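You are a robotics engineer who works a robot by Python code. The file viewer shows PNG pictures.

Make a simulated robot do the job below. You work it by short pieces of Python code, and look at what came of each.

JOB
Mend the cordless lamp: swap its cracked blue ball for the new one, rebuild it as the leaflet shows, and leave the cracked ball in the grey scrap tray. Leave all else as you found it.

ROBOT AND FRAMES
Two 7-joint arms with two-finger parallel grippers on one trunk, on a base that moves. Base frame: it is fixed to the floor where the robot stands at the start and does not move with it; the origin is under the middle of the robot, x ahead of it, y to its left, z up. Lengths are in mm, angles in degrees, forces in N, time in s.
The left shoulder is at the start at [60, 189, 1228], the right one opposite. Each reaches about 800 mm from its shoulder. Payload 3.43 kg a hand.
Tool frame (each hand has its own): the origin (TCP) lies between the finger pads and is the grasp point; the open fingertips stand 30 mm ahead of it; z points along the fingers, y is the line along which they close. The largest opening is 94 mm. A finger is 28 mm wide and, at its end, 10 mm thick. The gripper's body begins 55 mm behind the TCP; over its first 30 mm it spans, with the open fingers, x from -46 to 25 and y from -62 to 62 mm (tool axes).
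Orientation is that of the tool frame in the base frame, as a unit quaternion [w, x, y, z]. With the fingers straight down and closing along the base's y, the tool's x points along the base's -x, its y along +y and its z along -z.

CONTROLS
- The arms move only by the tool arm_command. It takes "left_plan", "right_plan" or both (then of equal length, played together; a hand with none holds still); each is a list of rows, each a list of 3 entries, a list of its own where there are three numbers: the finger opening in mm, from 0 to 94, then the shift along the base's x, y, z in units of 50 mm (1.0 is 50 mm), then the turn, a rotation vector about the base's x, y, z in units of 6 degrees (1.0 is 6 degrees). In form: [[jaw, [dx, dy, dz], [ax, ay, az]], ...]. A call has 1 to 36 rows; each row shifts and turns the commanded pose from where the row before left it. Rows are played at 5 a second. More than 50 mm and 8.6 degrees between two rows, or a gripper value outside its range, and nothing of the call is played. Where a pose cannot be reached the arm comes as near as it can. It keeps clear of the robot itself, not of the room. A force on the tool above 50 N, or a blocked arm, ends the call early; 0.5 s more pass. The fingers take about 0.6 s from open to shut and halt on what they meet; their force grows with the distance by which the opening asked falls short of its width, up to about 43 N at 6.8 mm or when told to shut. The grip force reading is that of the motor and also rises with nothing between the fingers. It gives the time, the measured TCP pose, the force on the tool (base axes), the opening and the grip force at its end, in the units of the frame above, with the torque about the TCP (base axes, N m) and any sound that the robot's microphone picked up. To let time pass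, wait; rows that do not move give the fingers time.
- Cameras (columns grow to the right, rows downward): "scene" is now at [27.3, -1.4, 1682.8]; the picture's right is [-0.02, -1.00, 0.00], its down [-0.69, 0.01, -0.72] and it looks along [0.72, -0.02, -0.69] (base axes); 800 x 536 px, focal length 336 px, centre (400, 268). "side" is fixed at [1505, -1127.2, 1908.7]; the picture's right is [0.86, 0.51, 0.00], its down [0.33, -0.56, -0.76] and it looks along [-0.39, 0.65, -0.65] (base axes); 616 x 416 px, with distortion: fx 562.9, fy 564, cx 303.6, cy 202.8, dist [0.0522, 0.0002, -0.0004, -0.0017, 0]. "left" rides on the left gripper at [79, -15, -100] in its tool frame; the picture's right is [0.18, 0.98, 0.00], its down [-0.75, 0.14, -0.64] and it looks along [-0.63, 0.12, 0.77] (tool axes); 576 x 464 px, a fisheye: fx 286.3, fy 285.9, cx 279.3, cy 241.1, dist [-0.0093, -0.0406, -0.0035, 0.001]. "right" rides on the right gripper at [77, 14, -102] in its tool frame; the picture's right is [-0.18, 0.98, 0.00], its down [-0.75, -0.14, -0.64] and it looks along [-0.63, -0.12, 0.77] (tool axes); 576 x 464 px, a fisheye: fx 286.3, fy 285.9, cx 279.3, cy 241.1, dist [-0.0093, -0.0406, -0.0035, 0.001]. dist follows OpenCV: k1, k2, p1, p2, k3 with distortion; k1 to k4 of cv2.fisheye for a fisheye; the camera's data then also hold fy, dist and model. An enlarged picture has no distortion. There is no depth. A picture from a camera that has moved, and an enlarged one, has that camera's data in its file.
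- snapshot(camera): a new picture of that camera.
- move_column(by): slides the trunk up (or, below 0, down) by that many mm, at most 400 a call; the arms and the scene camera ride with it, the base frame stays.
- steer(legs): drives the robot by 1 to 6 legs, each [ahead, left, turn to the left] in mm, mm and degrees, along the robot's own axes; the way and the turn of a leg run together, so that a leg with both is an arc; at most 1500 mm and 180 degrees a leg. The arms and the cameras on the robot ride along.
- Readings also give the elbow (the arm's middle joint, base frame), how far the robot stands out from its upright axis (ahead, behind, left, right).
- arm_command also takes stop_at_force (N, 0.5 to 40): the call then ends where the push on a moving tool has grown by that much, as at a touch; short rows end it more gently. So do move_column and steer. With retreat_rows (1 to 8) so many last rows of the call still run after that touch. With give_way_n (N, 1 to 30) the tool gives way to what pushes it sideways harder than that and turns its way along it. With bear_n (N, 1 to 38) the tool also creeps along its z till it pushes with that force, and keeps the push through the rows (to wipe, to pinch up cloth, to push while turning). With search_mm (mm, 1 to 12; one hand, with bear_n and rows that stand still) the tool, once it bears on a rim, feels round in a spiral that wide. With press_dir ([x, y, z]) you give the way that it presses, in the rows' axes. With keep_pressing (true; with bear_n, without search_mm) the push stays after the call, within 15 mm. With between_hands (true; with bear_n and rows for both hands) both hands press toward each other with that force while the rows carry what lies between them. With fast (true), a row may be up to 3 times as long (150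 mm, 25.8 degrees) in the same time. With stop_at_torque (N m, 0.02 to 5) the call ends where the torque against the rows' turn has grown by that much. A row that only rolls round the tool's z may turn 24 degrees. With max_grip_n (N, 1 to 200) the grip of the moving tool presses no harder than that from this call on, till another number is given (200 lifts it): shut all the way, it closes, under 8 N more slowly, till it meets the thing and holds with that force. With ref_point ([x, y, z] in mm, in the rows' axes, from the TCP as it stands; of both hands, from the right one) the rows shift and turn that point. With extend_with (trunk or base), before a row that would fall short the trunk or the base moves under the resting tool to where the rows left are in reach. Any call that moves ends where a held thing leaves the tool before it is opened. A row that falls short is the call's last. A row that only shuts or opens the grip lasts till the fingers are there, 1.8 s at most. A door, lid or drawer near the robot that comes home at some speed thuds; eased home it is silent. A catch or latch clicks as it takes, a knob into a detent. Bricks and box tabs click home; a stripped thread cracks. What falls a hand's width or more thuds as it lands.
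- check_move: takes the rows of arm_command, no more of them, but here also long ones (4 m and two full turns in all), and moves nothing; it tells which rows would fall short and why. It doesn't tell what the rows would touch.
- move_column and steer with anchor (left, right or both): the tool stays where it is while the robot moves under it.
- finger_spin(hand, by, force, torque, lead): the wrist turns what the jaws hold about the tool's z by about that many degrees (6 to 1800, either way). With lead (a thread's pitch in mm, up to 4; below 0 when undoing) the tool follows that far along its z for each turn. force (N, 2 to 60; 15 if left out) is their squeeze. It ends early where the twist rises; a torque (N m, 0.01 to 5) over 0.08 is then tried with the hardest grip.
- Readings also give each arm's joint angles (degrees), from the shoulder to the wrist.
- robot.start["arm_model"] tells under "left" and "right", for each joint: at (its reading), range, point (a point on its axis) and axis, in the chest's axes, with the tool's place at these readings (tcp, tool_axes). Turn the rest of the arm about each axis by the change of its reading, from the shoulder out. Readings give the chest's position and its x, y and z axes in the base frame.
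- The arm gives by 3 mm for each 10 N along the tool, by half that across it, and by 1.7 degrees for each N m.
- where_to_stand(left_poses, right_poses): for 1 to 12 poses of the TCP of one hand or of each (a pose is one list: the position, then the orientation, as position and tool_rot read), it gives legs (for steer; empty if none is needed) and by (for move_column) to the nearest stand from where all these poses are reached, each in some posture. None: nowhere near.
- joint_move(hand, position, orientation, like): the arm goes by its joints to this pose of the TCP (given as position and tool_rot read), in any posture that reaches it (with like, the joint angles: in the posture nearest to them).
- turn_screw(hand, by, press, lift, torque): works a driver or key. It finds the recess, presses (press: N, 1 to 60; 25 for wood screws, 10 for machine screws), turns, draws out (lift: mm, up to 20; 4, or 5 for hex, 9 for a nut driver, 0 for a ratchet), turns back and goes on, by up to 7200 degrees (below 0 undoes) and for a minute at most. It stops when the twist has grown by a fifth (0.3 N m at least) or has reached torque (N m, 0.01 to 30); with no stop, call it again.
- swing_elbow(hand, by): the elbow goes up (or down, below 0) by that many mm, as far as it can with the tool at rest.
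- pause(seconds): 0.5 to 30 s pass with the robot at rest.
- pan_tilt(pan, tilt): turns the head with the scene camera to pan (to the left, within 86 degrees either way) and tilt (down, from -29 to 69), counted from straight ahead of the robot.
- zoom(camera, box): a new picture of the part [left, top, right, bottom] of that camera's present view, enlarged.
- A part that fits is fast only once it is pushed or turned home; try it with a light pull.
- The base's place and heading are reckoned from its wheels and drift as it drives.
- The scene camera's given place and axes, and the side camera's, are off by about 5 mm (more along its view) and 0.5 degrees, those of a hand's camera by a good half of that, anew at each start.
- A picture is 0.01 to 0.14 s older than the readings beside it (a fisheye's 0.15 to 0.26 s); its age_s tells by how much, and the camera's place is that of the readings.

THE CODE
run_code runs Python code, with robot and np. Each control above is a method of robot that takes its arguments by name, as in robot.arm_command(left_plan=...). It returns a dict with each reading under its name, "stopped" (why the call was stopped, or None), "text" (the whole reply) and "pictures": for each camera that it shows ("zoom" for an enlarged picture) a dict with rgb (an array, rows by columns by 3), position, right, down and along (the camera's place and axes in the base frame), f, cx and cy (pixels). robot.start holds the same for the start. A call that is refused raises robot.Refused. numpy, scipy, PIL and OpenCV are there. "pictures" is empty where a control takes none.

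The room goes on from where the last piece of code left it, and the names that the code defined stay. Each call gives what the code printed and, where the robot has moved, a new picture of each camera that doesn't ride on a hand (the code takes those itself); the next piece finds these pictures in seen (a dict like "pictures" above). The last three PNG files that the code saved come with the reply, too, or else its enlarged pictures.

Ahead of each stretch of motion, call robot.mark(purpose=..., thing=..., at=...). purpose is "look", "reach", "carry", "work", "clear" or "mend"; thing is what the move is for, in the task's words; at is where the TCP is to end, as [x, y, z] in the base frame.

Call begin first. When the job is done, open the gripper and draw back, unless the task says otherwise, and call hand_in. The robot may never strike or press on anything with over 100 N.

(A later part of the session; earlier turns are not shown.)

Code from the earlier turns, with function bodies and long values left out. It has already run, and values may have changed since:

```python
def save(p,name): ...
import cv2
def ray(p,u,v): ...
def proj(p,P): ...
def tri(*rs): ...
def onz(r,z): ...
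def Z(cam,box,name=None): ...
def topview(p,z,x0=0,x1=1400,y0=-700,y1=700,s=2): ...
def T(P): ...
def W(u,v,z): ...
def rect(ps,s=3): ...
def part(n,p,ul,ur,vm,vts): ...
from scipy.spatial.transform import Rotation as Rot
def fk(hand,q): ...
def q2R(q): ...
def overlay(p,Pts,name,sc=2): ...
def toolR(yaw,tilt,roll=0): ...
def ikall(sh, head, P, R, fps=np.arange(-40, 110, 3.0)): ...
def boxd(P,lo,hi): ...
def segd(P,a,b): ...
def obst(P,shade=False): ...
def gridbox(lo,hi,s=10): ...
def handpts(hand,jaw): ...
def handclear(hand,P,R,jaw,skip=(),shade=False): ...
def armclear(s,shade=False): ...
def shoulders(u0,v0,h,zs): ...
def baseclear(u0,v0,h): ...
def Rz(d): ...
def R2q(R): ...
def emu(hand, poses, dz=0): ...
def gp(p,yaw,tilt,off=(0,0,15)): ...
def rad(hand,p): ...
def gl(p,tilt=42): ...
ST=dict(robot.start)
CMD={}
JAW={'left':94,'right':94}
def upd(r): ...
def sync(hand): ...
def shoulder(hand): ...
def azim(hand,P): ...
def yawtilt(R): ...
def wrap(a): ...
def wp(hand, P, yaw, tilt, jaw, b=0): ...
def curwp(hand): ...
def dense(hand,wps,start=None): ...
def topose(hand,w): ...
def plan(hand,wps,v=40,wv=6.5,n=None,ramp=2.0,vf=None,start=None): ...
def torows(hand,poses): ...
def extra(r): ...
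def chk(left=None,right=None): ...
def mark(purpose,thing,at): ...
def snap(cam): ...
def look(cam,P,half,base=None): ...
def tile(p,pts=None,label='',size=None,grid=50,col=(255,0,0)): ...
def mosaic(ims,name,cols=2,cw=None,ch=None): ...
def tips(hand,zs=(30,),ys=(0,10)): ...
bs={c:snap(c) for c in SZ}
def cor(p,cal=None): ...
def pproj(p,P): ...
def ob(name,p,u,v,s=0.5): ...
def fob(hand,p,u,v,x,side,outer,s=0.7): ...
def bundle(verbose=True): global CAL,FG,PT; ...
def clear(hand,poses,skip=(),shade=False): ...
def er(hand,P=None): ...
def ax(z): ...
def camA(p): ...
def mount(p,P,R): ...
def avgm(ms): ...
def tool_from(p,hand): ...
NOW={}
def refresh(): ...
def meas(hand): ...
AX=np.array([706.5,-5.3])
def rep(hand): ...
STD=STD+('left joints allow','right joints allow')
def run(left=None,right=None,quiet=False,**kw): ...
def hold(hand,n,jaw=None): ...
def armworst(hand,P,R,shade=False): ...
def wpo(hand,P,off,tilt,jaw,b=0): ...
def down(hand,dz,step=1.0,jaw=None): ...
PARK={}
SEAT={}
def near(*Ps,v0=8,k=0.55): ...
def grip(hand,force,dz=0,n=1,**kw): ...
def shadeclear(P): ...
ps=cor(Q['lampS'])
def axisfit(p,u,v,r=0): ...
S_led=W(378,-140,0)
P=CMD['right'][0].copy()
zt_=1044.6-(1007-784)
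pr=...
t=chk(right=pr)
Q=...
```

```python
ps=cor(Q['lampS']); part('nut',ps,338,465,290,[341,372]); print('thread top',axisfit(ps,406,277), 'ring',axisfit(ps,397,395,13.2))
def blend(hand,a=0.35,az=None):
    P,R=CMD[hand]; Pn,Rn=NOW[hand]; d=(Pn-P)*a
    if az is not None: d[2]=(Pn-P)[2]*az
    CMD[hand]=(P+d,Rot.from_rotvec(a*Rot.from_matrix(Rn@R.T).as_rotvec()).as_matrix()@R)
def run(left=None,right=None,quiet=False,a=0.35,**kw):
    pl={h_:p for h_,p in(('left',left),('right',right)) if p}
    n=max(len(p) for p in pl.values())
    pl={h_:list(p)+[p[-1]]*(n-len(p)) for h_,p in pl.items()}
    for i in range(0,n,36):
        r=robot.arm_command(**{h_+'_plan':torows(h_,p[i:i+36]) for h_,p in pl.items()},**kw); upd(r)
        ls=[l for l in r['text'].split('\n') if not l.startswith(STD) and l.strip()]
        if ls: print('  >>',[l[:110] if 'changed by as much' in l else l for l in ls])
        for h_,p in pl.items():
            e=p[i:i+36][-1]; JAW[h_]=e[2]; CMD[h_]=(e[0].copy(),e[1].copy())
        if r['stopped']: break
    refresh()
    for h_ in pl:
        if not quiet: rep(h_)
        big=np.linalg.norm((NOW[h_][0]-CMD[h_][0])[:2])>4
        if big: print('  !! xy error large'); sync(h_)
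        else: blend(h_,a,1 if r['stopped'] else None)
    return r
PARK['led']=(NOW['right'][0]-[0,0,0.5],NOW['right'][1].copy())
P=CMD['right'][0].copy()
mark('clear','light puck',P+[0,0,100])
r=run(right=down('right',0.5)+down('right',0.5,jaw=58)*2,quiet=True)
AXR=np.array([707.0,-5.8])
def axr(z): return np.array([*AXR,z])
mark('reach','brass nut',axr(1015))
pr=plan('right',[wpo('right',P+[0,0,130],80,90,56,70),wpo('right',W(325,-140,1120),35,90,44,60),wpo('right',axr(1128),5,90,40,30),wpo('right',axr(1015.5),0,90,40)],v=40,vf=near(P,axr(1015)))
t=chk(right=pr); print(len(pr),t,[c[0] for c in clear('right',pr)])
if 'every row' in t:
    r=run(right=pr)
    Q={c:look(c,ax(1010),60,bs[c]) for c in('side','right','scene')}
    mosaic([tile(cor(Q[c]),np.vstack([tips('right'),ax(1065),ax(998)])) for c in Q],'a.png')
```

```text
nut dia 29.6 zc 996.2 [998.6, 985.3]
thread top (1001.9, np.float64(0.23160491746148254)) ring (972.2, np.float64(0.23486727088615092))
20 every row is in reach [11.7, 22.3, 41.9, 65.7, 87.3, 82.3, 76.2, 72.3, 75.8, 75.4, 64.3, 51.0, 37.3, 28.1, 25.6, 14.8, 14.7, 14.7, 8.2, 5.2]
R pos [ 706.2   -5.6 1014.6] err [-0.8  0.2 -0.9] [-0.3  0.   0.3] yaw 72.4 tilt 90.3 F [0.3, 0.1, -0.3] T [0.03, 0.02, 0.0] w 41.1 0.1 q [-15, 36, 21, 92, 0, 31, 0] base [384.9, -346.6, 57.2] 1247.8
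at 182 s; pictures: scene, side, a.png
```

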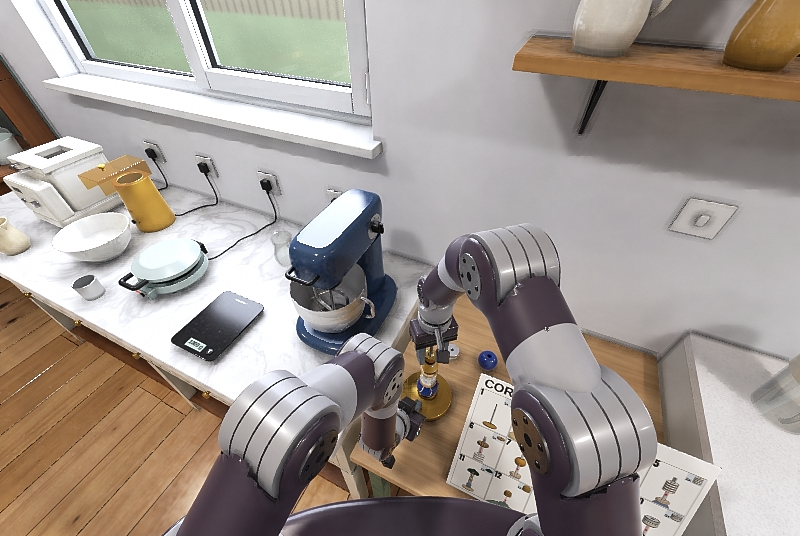

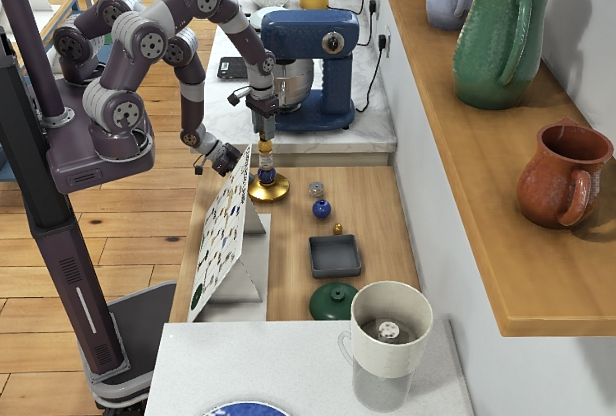

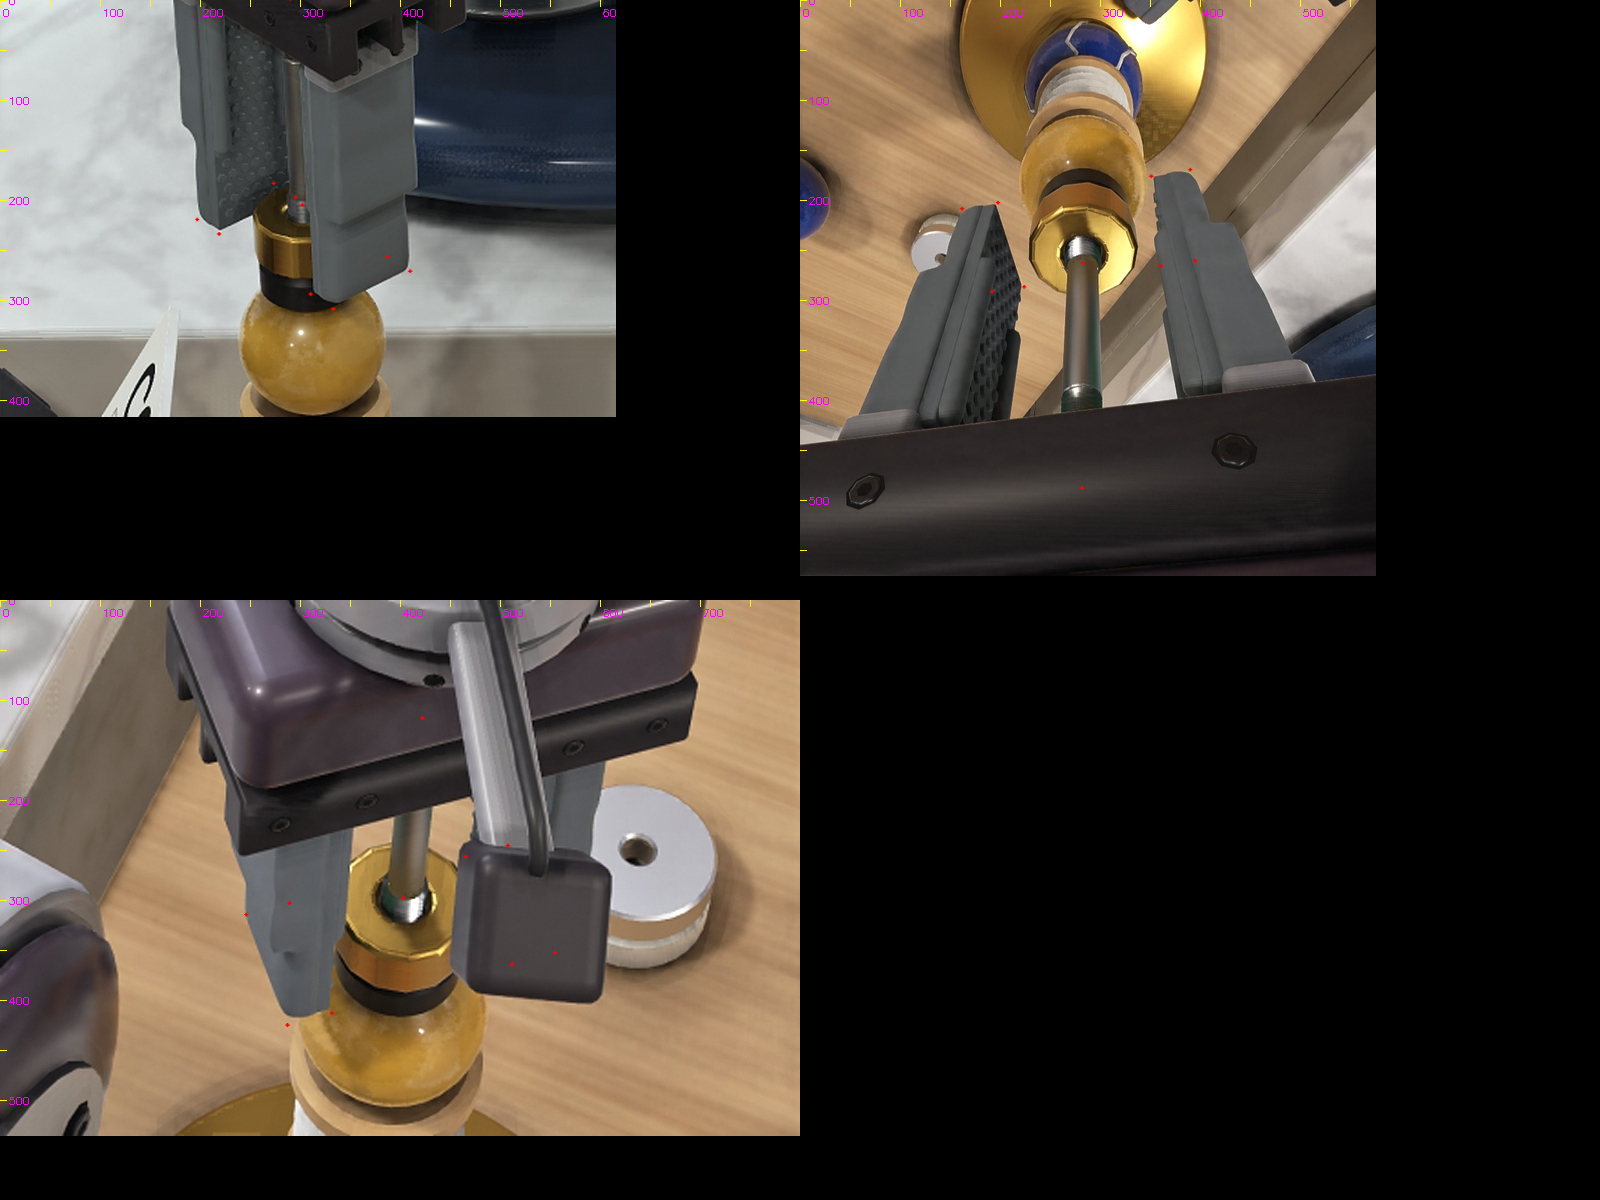

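```python
QN0=Q; NUT0=NOW['right'][0].copy()
def spin(**kw):
    r=robot.finger_spin(hand='right',**kw); upd(r)
    print('  >>',[l for l in r['text'].split('\n') if not l.startswith(STD) and l.strip()]); refresh(); sync('right'); rep('right'); rep('left'); print(ST['time_s'])
    JAW['right']=0 if ST['right_finger_force']>5 else ST['right_grip_width']
    return r
def views(z,half=45,pts=None,cams=('side','right','scene'),hand='right',name='a.png'):
    Q={c:look(c,ax(z),half,bs[c]) for c in cams}
    mosaic([tile(cor(Q[c]),np.vstack([tips(hand)]+([] if pts is None else [pts]))) for c in Q],name); return Q
mark('work','brass nut (unscrew)',axr(1035))
r=spin(by=-1800,force=20,torque=0.7,lead=-1.25)
Q=views(1000,pts=[ax(995)])
```

```text
>> ['fingers rolled: -1050.0', 'strokes: 7']
R pos [ 709.3   -7.7 1018.3] err [0. 0. 0.] [0. 0. 0.] yaw -137.5 tilt 90.1 F [0.6, -0.4, -0.7] T [0.01, -0.01, 0.02] w 47.3 0.1 q [-14, 31, 29, 87, 1, 32, -152] base [384.9, -346.7, 57.2] 1247.8
L pos [645.3 -30.8 828.4] err [ 0.3 -1.  -9.2] [ 0.1 -0.7 -0.4] yaw 23.3 tilt 44.5 F [-2.2, -0.6, 13.6] T [0.05, -0.09, 0.0] w 0.0 32.9 q [-34, 57, 54, 76, 0, -52, 0] base [384.9, -346.7, 57.2] 1247.8
253.9
at 254 s; pictures: scene, side, a.png
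```

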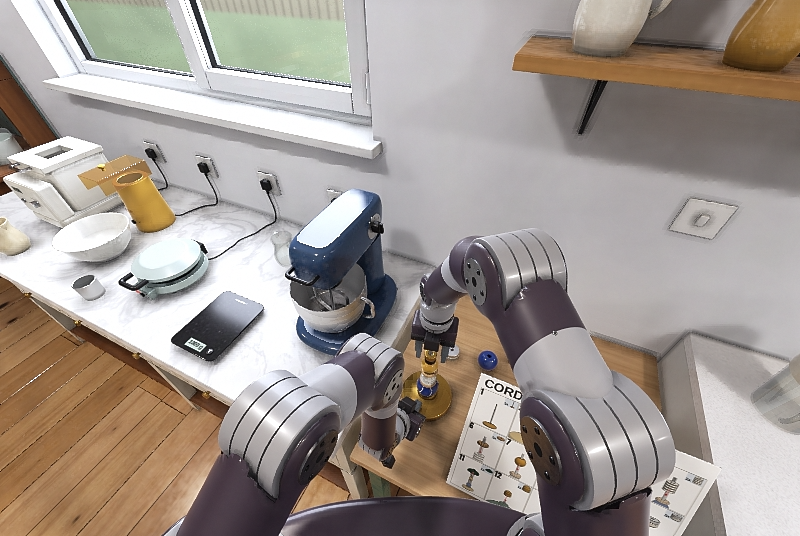

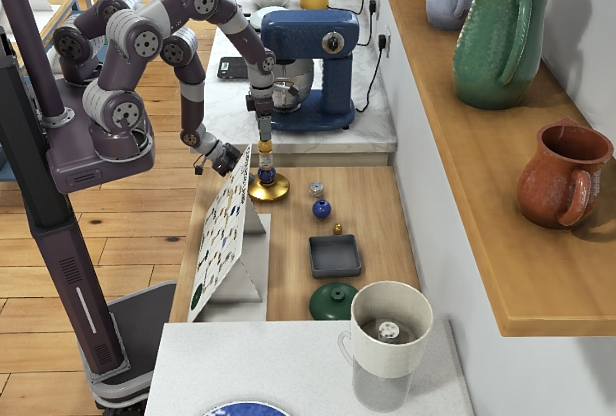

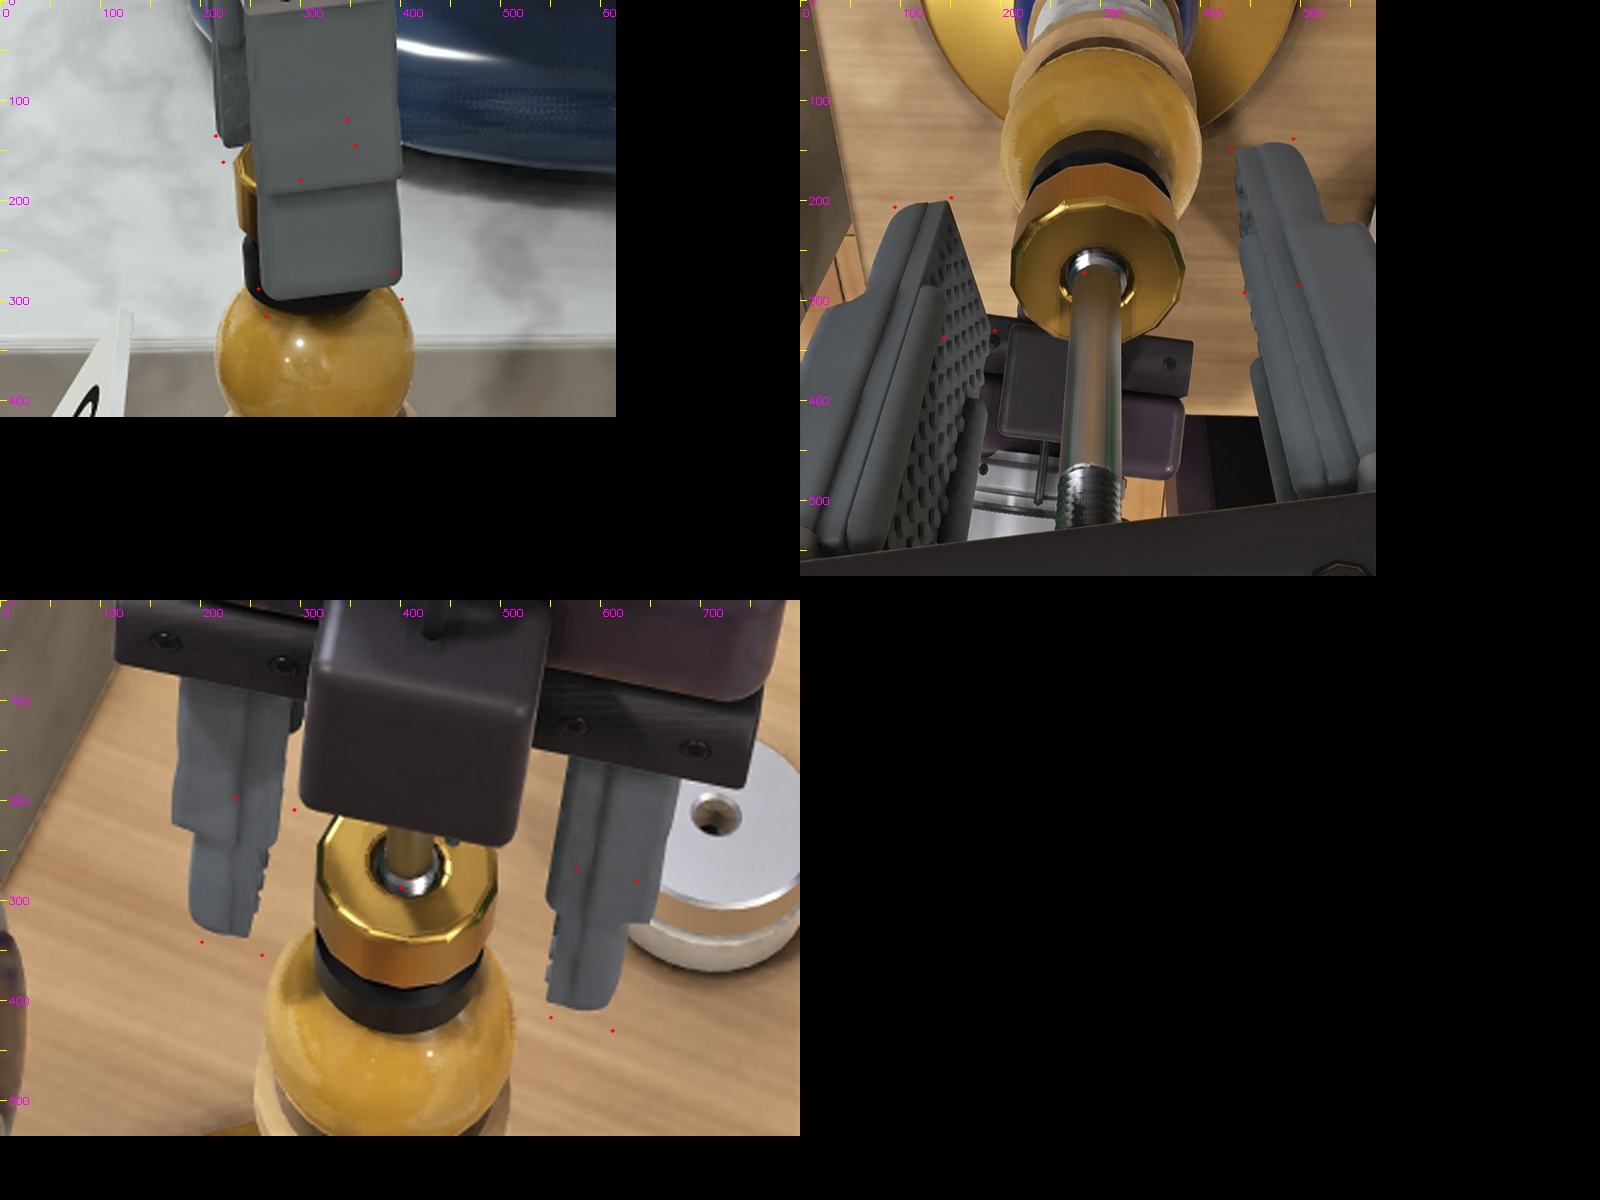

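```python
print(axisfit(cor(QN0['scene']),405,393,14.3),axisfit(cor(Q['scene']),402,388,14.3),'ring',axisfit(cor(QN0['scene']),402,417,13.2),axisfit(cor(Q['scene']),402,433,13.2))
r=spin(by=-1800,force=15,torque=0.3,lead=-1.0)
Q=views(1000,pts=[ax(995)])
```

```text
(983.7, np.float64(0.21485200870538973)) (988.4, np.float64(0.1616204780920568)) ring (971.9, np.float64(0.217291467815219)) (972.8, np.float64(0.16398076685173982))
  >> ['fingers rolled: -900.0', 'strokes: 6', 'stopped: it has come off its thread and is still held']
R pos [ 709.3   -6.9 1028.2] err [0. 0. 0.] [0. 0. 0.] yaw -136.9 tilt 89.5 F [-1.6, 0.4, -1.0] T [0.0, -0.01, -0.01] w 28.5 12.8 q [-14, 29, 31, 85, 1, 35, -152] base [384.9, -346.6, 57.2] 1248.7
L pos [646.2 -31.  828.2] err [ 1.1 -1.2 -9.4] [-0.  -0.7 -0.5] yaw 23.2 tilt 44.5 F [-1.2, -2.2, 12.4] T [-0.06, -0.07, -0.01] w 0.0 33.3 q [-34, 57, 54, 76, -1, -52, 0] base [384.9, -346.6, 57.2] 1248.7
323.0
at 323 s; pictures: scene, side, a.png
```

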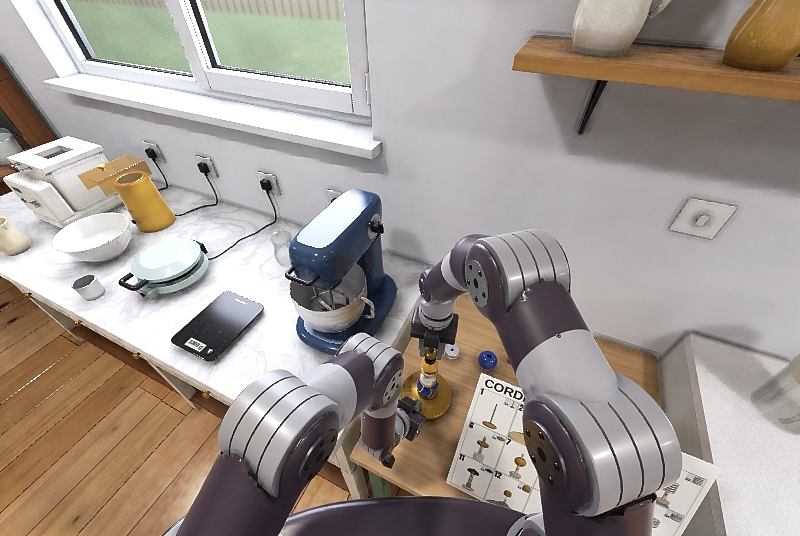

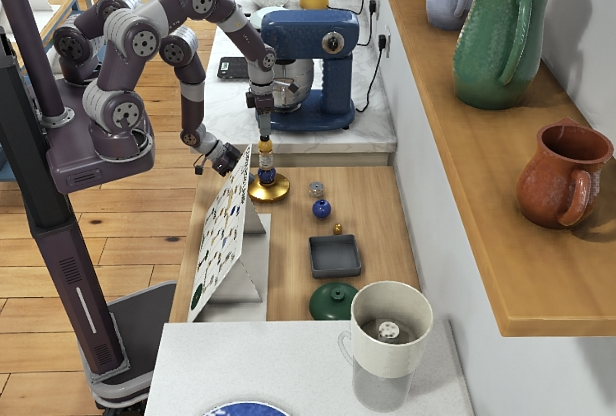

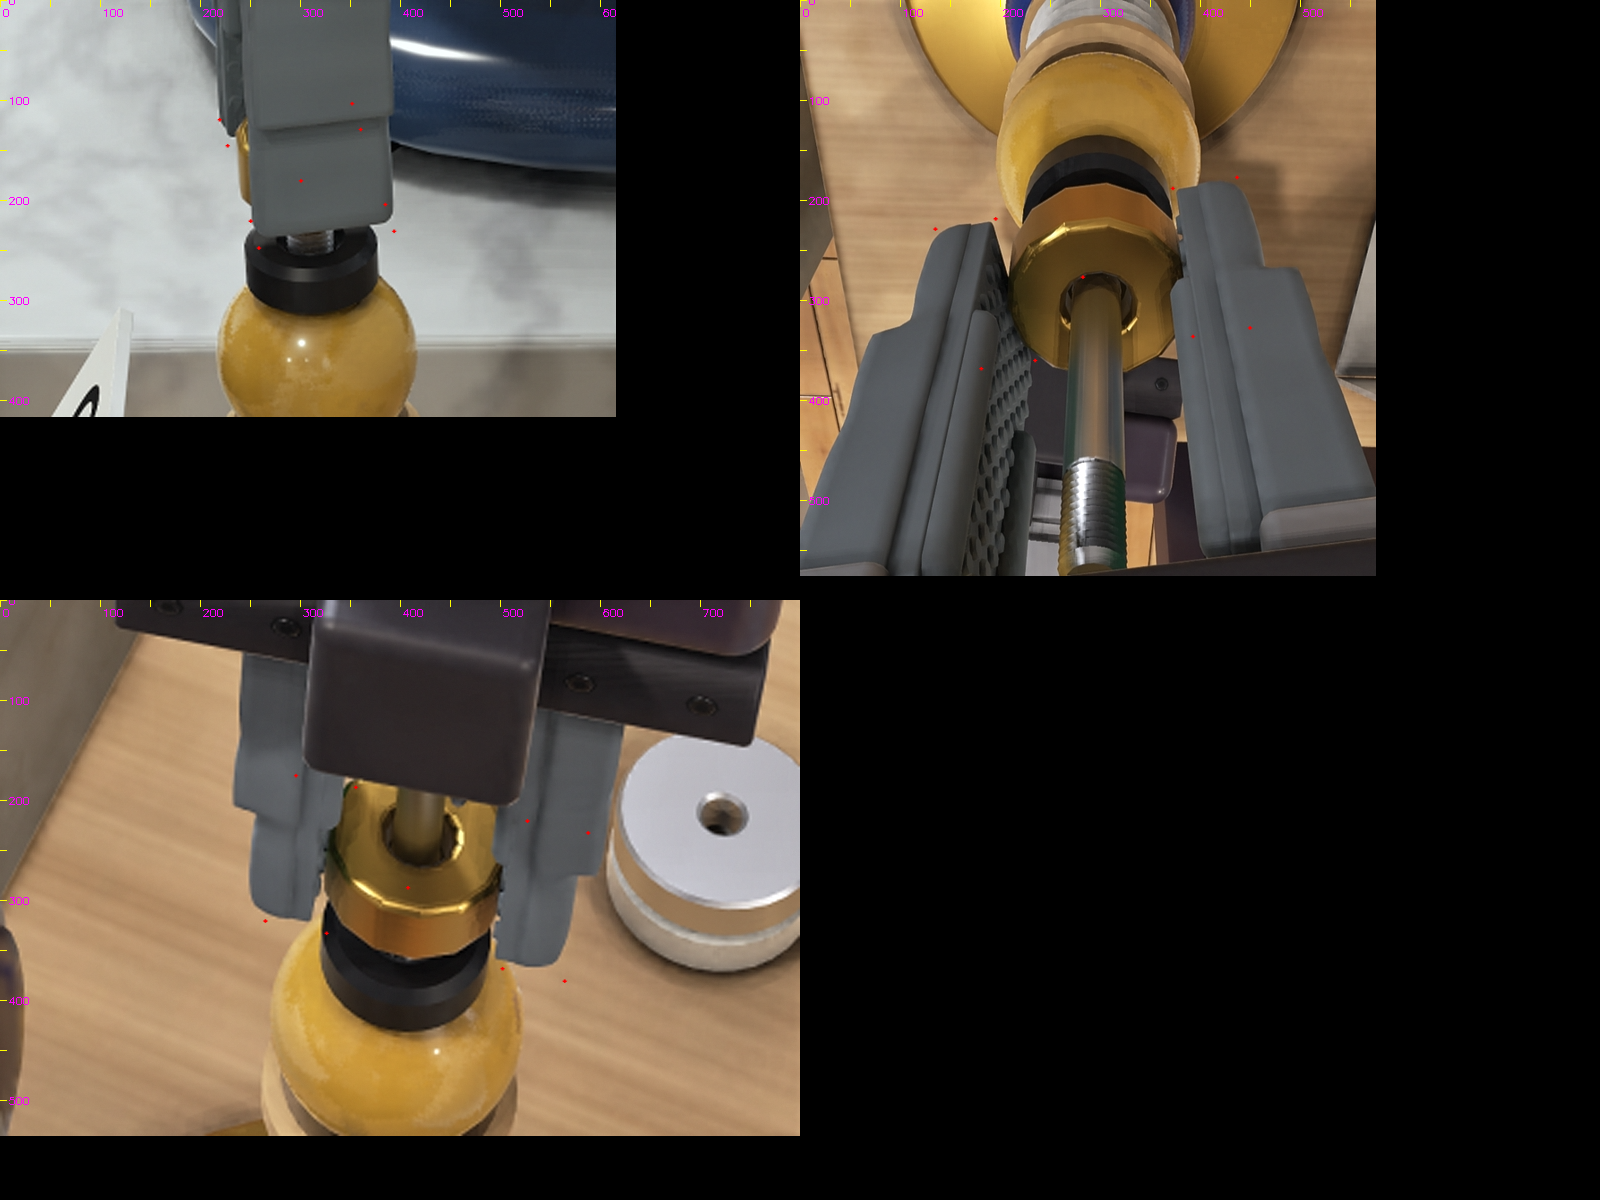

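```python
NUTOFF=(NOW['right'][0].copy(),NOW['right'][1].copy())
S_nut=W(322,-188,0); P=CMD['right'][0].copy(); o=curwp('right')[3]; t0=curwp('right')[4]
pr=plan('right',[wpo('right',[P[0]-0.6,P[1]+0.4,1105],o,90,0,0.1),wpo('right',[P[0],P[1],1128],o,90,0,18),wpo('right',W(325,-170,1110),125,90,0,55),wpo('right',S_nut+[0,0,950],100,90,0,70),wpo('right',S_nut+[0,0,823],100,90,0)],v=36,vf=lambda p:min(near(P,v0=6,k=0.2)(p),near(S_nut+[0,0,823],k=0.35)(p)))
t=chk(right=pr); print(len(pr),t,[c[0] for c in clear('right',pr)]); print([armworst('right',p[0],p[1]) for p in pr[-6:]])
if 'every row' in t:
    mark('carry','brass nut',S_nut+[0,0,816])
    r=run(right=pr,max_grip_n=18)
    r=run(right=down('right',14,1.2),stop_at_force=3)
    Q={'side':look('side',S_nut+[0,0,795],50,bs['side']),'lampS':look('scene',ax(1005),65,bs['scene']),'lampD':look('side',ax(960),60,bs['side'])}
    mosaic([tile(cor(Q[c]),[ax(z) for z in range(950,1075,10)]) for c in Q],'a.png')
```

```text
26 every row is in reach [0.3, 0.4, 0.4, 0.5, 0.5, 0.5, 4.6, 24.6, 28.1, 31.1, 42.1, 56.5, 70.8, 83.7, 93.0, 77.3, 66.7, 65.0, 65.4, 65.8, 66.0, 46.7, 36.2, 23.2, 14.2, 11.0]
[((76.6, 'rod'), 76.6), ((68.4, 'rod'), 70.2), ((61.4, 'leaflet'), 66.5), ((53.0, 'leaflet'), 64.0), ((46.9, 'leaflet'), 62.7), ((37.8, 'leaflet'), 62.1)]
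R pos [825.2 -13.8 821.7] err [-2.1  0.2 -1.3] [-0.1  0.2  0.2] yaw 157.7 tilt 89.9 F [0.6, -0.3, -0.5] T [0.01, -0.01, -0.01] w 28.4 17.1 q [0, 70, 27, 55, 0, 28, -100] base [384.9, -346.7, 57.2] 1248.7
  >> ['stopped in row 7 (right hand): the force on the tool changed by as much as was asked; the commanded pose now l']
R pos [824.7 -13.4 815.9] err [-1.8  0.5  7.3] [-0.1  0.1  0.2] yaw 157.8 tilt 89.9 F [-0.1, -0.6, -0.5] T [0.0, -0.01, 0.02] w 28.4 16.8 q [0, 71, 27, 54, 0, 28, -100] base [384.9, -346.6, 57.2] 1248.6
at 331 s; pictures: scene, side, a.png
```

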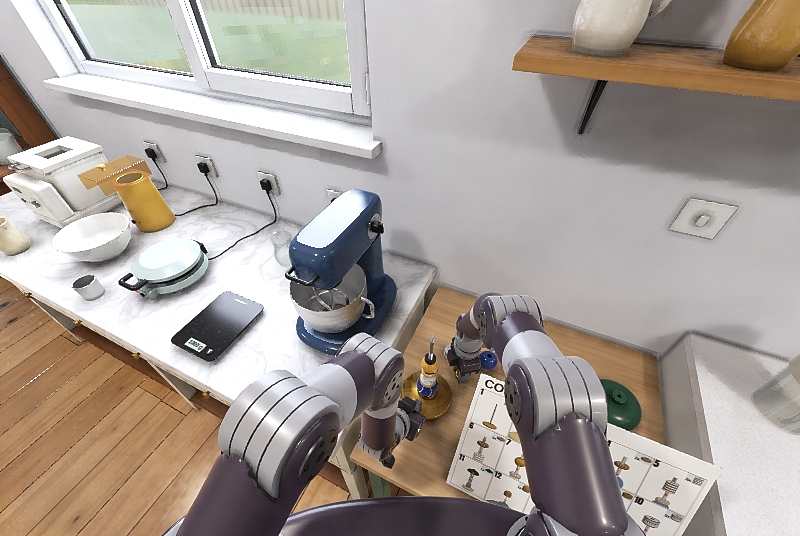

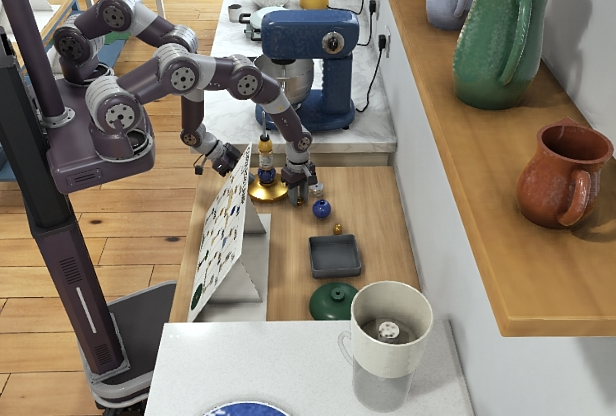

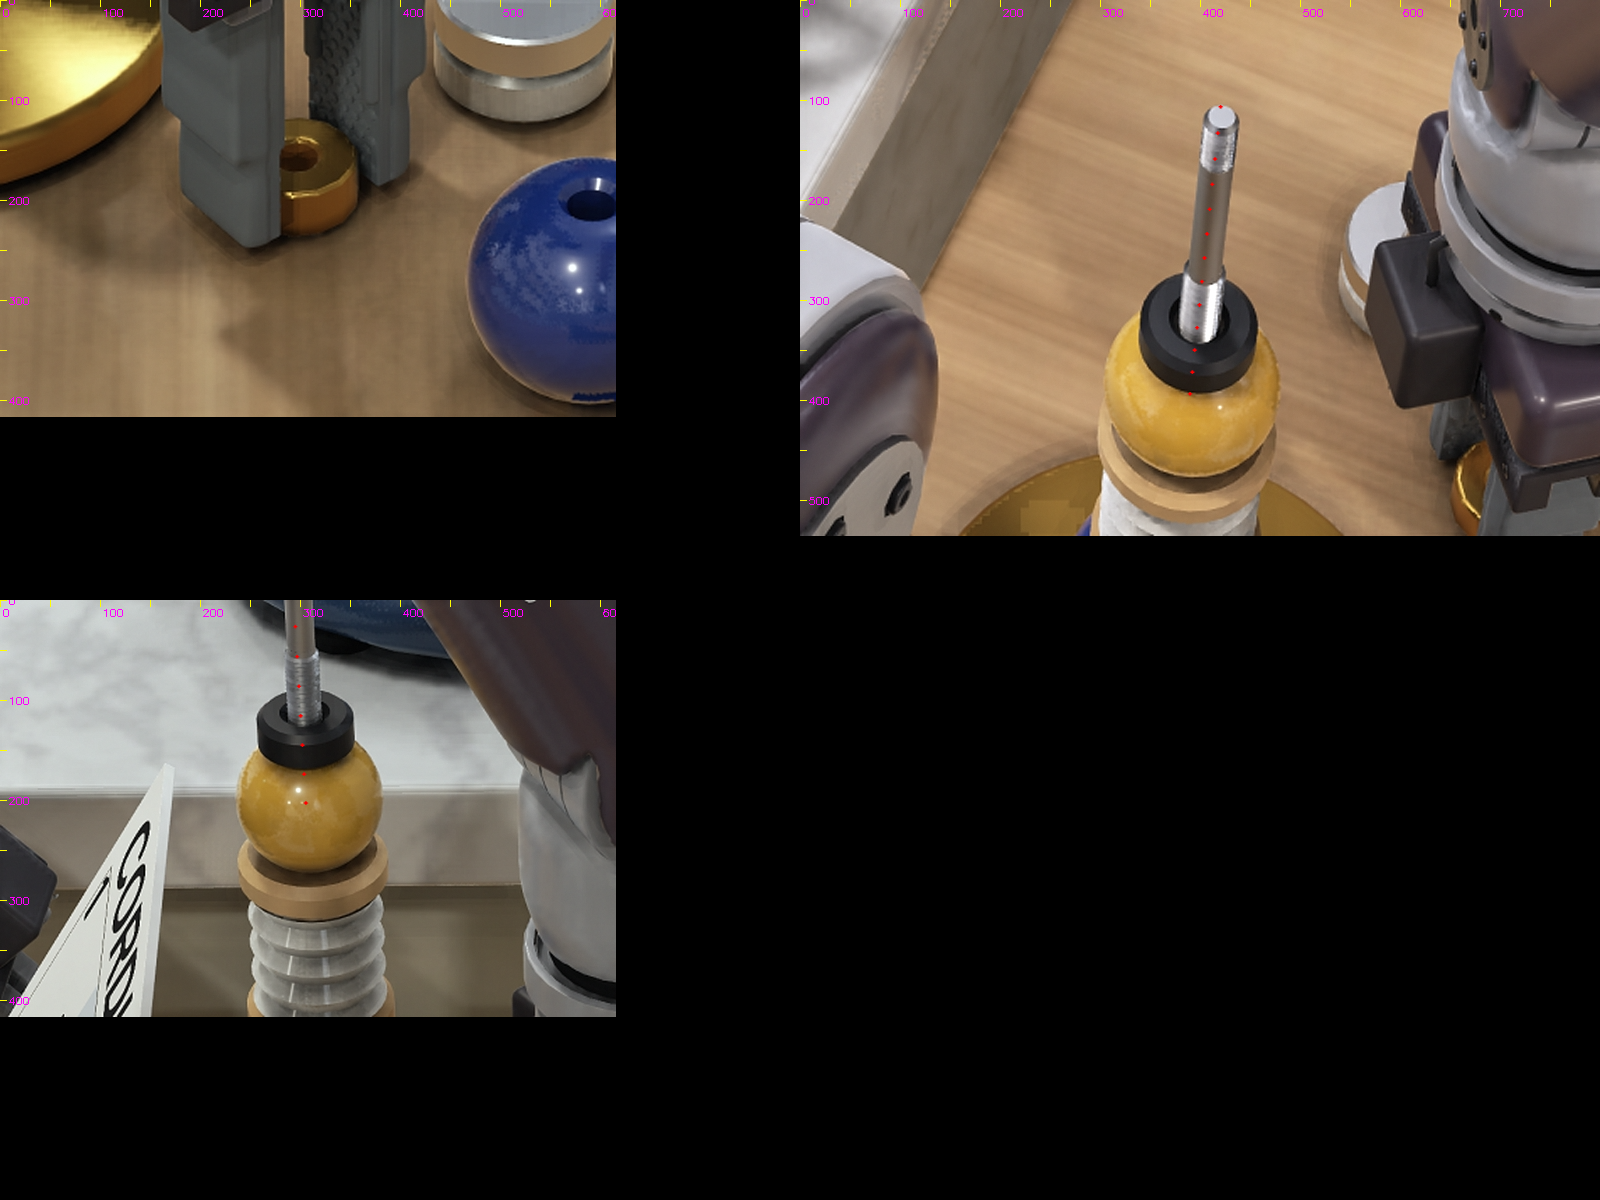

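```python
PARK['nut']=(CMD['right'][0]-[0,0,0.4],CMD['right'][1].copy())
TI=42.
def off(p,tilt=TI):  # world (radial, up) offset of a tool point (x,z)
    a=np.radians(tilt); return np.array([-p[0]*np.sin(a)+p[1]*np.cos(a),-p[0]*np.cos(a)-p[1]*np.sin(a)])
print(off((14,30)),off((0,20)))
def Lw(xy,rad,z,jaw,b=0,tilt=TI):
    # TCP stands 'rad' short of xy along the arm's plane
    return wp('left',np.array([xy[0],xy[1],z])-er('left',xy)*rad,None,tilt,jaw,b)
P=CMD['right'][0].copy(); sync('left'); PL=CMD['left'][0].copy()
mark('clear','brass nut',W(345,-290,1060))
r=run(right=down('right',0.4)+down('right',0.4,jaw=42)*2,quiet=True)
pl=plan('left',[Lw(AX,76,862,10,20,45),Lw(AX,76,1004,44,35),Lw(AX,12.9,1002.5,44)],v=30,vf=near(PL,Lw(AX,12.9,1002.5,44)[:3],v0=7,k=0.45))
pr=plan('right',[wpo('right',P+[0,0,150],100,90,42,80),wpo('right',W(350,-290,1060),70,90,72)],v=30,vf=near(P),n=len(pl))
t=chk(pl,pr); print(len(pl),t,[c[0] for c in clear('left',pl)],[c[0] for c in clear('right',pr)])
if 'every row' in t:
    mark('reach','black ring',Lw(AX,12.9,1002.5,44)[:3])
    r=run(pl,pr)
    Q=views(976,40,pts=[ax(970.5),ax(981.5)],cams=('side','left','scene'),hand='left')
```

```text
[ 12.92651628 -30.47794575] [ 14.86289651 -13.38261213]
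13 every row is in reach [0.0, 2.5, 15.8, 36.4, 41.3, 42.0, 42.8, 42.3, 28.2, 17.1, 16.2, 16.2, 16.2] [7.5, 19.6, 34.9, 57.2, 66.3, 71.9, 72.2, 73.8, 80.2, 90.1, 98.4, 99.4, 99.9]
L pos [695.4 -11.7 999.3] err [ 0.8 -1.2 -3.2] [-0.2  0.4  0.1] yaw 23.6 tilt 42.5 F [0.3, -0.3, -0.1] T [-0.03, 0.02, 0.02] w 43.7 0.1 q [-34, 27, 48, 95, 1, -37, 0] base [384.9, -346.6, 57.2] 1247.7
R pos [ 906.2  -84.2 1059.6] err [ 1.1  1.4 -0.4] [-0.1 -0.3 -0.4] yaw 113.9 tilt 90.2 F [0.0, 1.1, -0.5] T [0.02, -0.02, 0.0] w 72.5 0.1 q [13, 32, 26, 78, -1, 44, -69] base [384.9, -346.6, 57.2] 1247.7
at 335 s; pictures: scene, side, a.png
```

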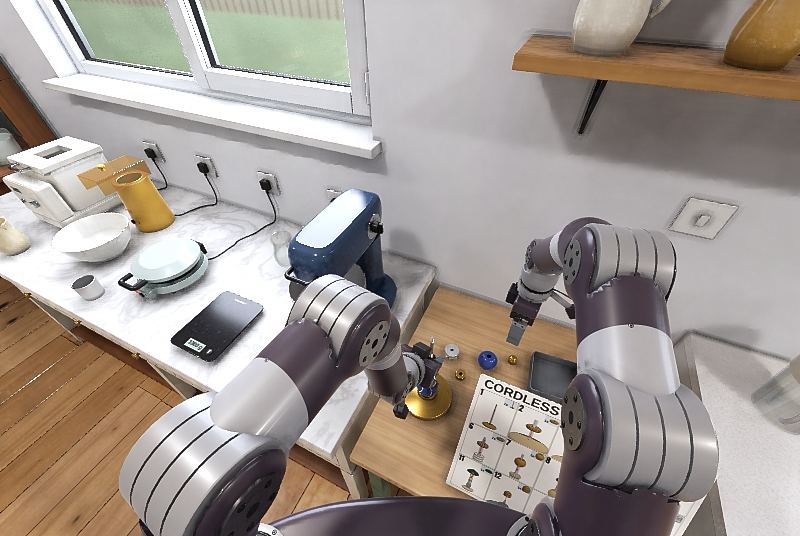

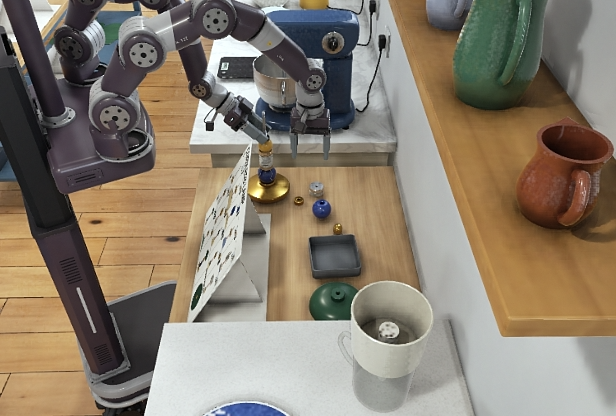

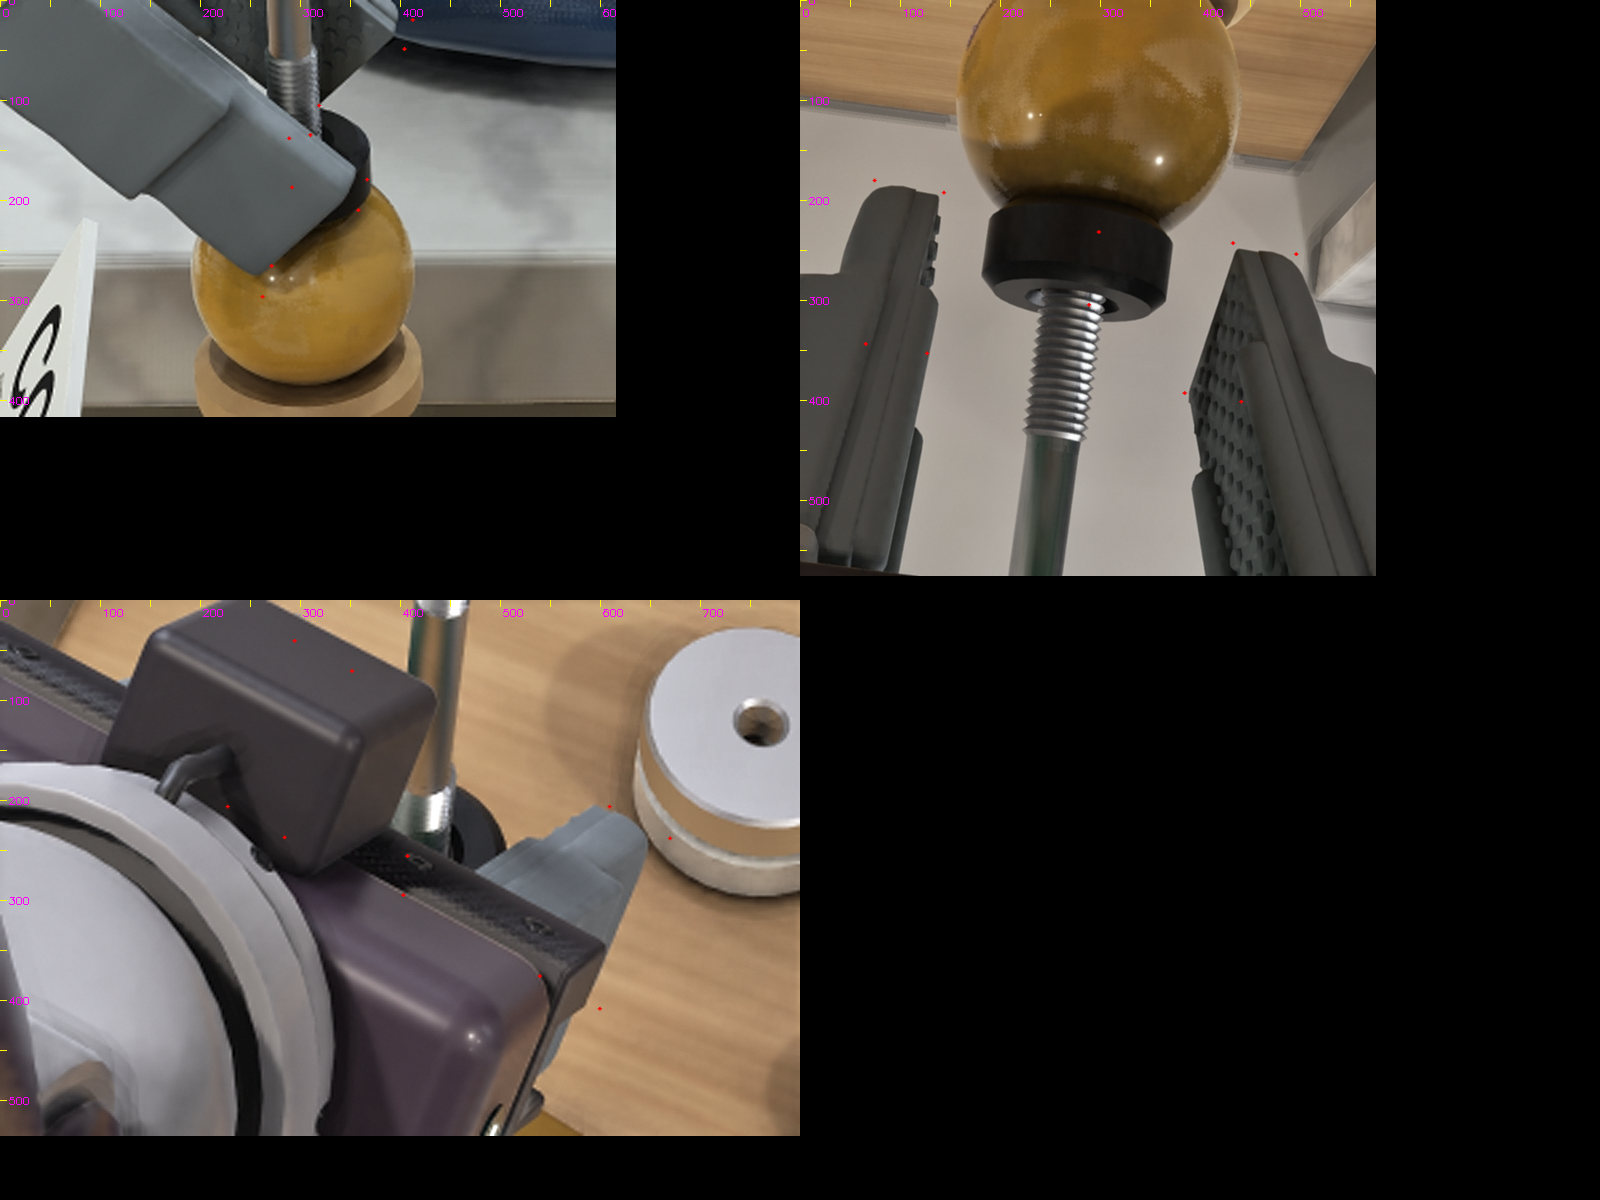

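```python
def upright(hand,xy,zc,half=40,s=7,e=None,p=None):
    # hand camera picture mapped on the upright plane through xy, across the hand's heading; origin of the grid at (0, whole z)
    if p is None: p=look(hand,[xy[0],xy[1],zc],half*1.25,bs[hand])
    y,_=yawtilt(NOW[hand][1]); n=np.array([-np.sin(np.radians(y)),np.cos(np.radians(y)),0])
    a,b=np.meshgrid(np.arange(-half,half,1/s),np.arange(half,-half,-1/s))
    P=np.array([xy[0],xy[1],zc])-a[...,None]*n+b[...,None]*np.array([0,0,1.])
    uv=proj(cor(p),P.reshape(-1,3)).reshape(a.shape+(2,)).astype(np.float32)
    im=cv2.remap(p['rgb'],uv[...,0],uv[...,1],cv2.INTER_CUBIC); im=(255*(im/255.)**0.75).astype(np.uint8).copy(); Hh_=im.shape[0]
    for z in range(int(np.ceil((zc-half)/5))*5,int(zc+half),5):
        r_=int(round((zc+half-z)*s)); cv2.line(im,(0,r_),(14 if z%10 else 28,r_),(0,255,255),1); cv2.line(im,(Hh_-14,r_),(Hh_,r_),(0,255,255),1)
        if z%10==0: cv2.putText(im,str(z),(30,r_+4),0,0.4,(0,255,255))
    for x in range(-30,31,10): c=int(round((half+x)*s)); cv2.line(im,(c,0),(c,20 if x else 40),(0,255,255),1); cv2.line(im,(c,Hh_-(20 if x else 40)),(c,Hh_),(0,255,255),1)
    return im
def shift(hand,fwd=0,right=0,up=0,n=1,jaw=None,base=None):
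    P,R=CMD[hand] if base is None else base[:2]; y,_=yawtilt(R); y=np.radians(y); d=fwd*np.array([np.cos(y),np.sin(y),0])+right*np.array([np.sin(y),-np.cos(y),0])+[0,0,up]
    return [(P+d*(i+1)/n,R,JAW[hand] if jaw is None else jaw) for i in range(n)]
def viewL(xy,z,half=40,hand='left',name='a.png'):
    sd=look('side',[xy[0],xy[1],z],half,bs['side'])
    mosaic([upright(hand,xy,z,half,s=280/half),tile(cor(sd),np.vstack([tips(hand),[xy[0],xy[1],z]]))],name,cw=620,ch=560); return sd
rows=shift('left',fwd=1.5,right=-0.3,up=1.8)
r=run(left=rows+[(rows[-1][0],rows[-1][1],0)]*2,max_grip_n=14)
viewL(AX,976)
```

```text
L pos [ 696.5  -10.6 1001. ] err [ 0.3 -0.6 -2.2] [-0.   0.3  0. ] yaw 23.6 tilt 42.4 F [0.2, 0.5, -0.5] T [-0.01, 0.03, -0.03] w 28.2 12.2 q [-34, 27, 48, 95, 1, -37, 0] base [384.9, -346.7, 57.2] 1247.7
at 337 s; pictures: scene, side, a.png
```

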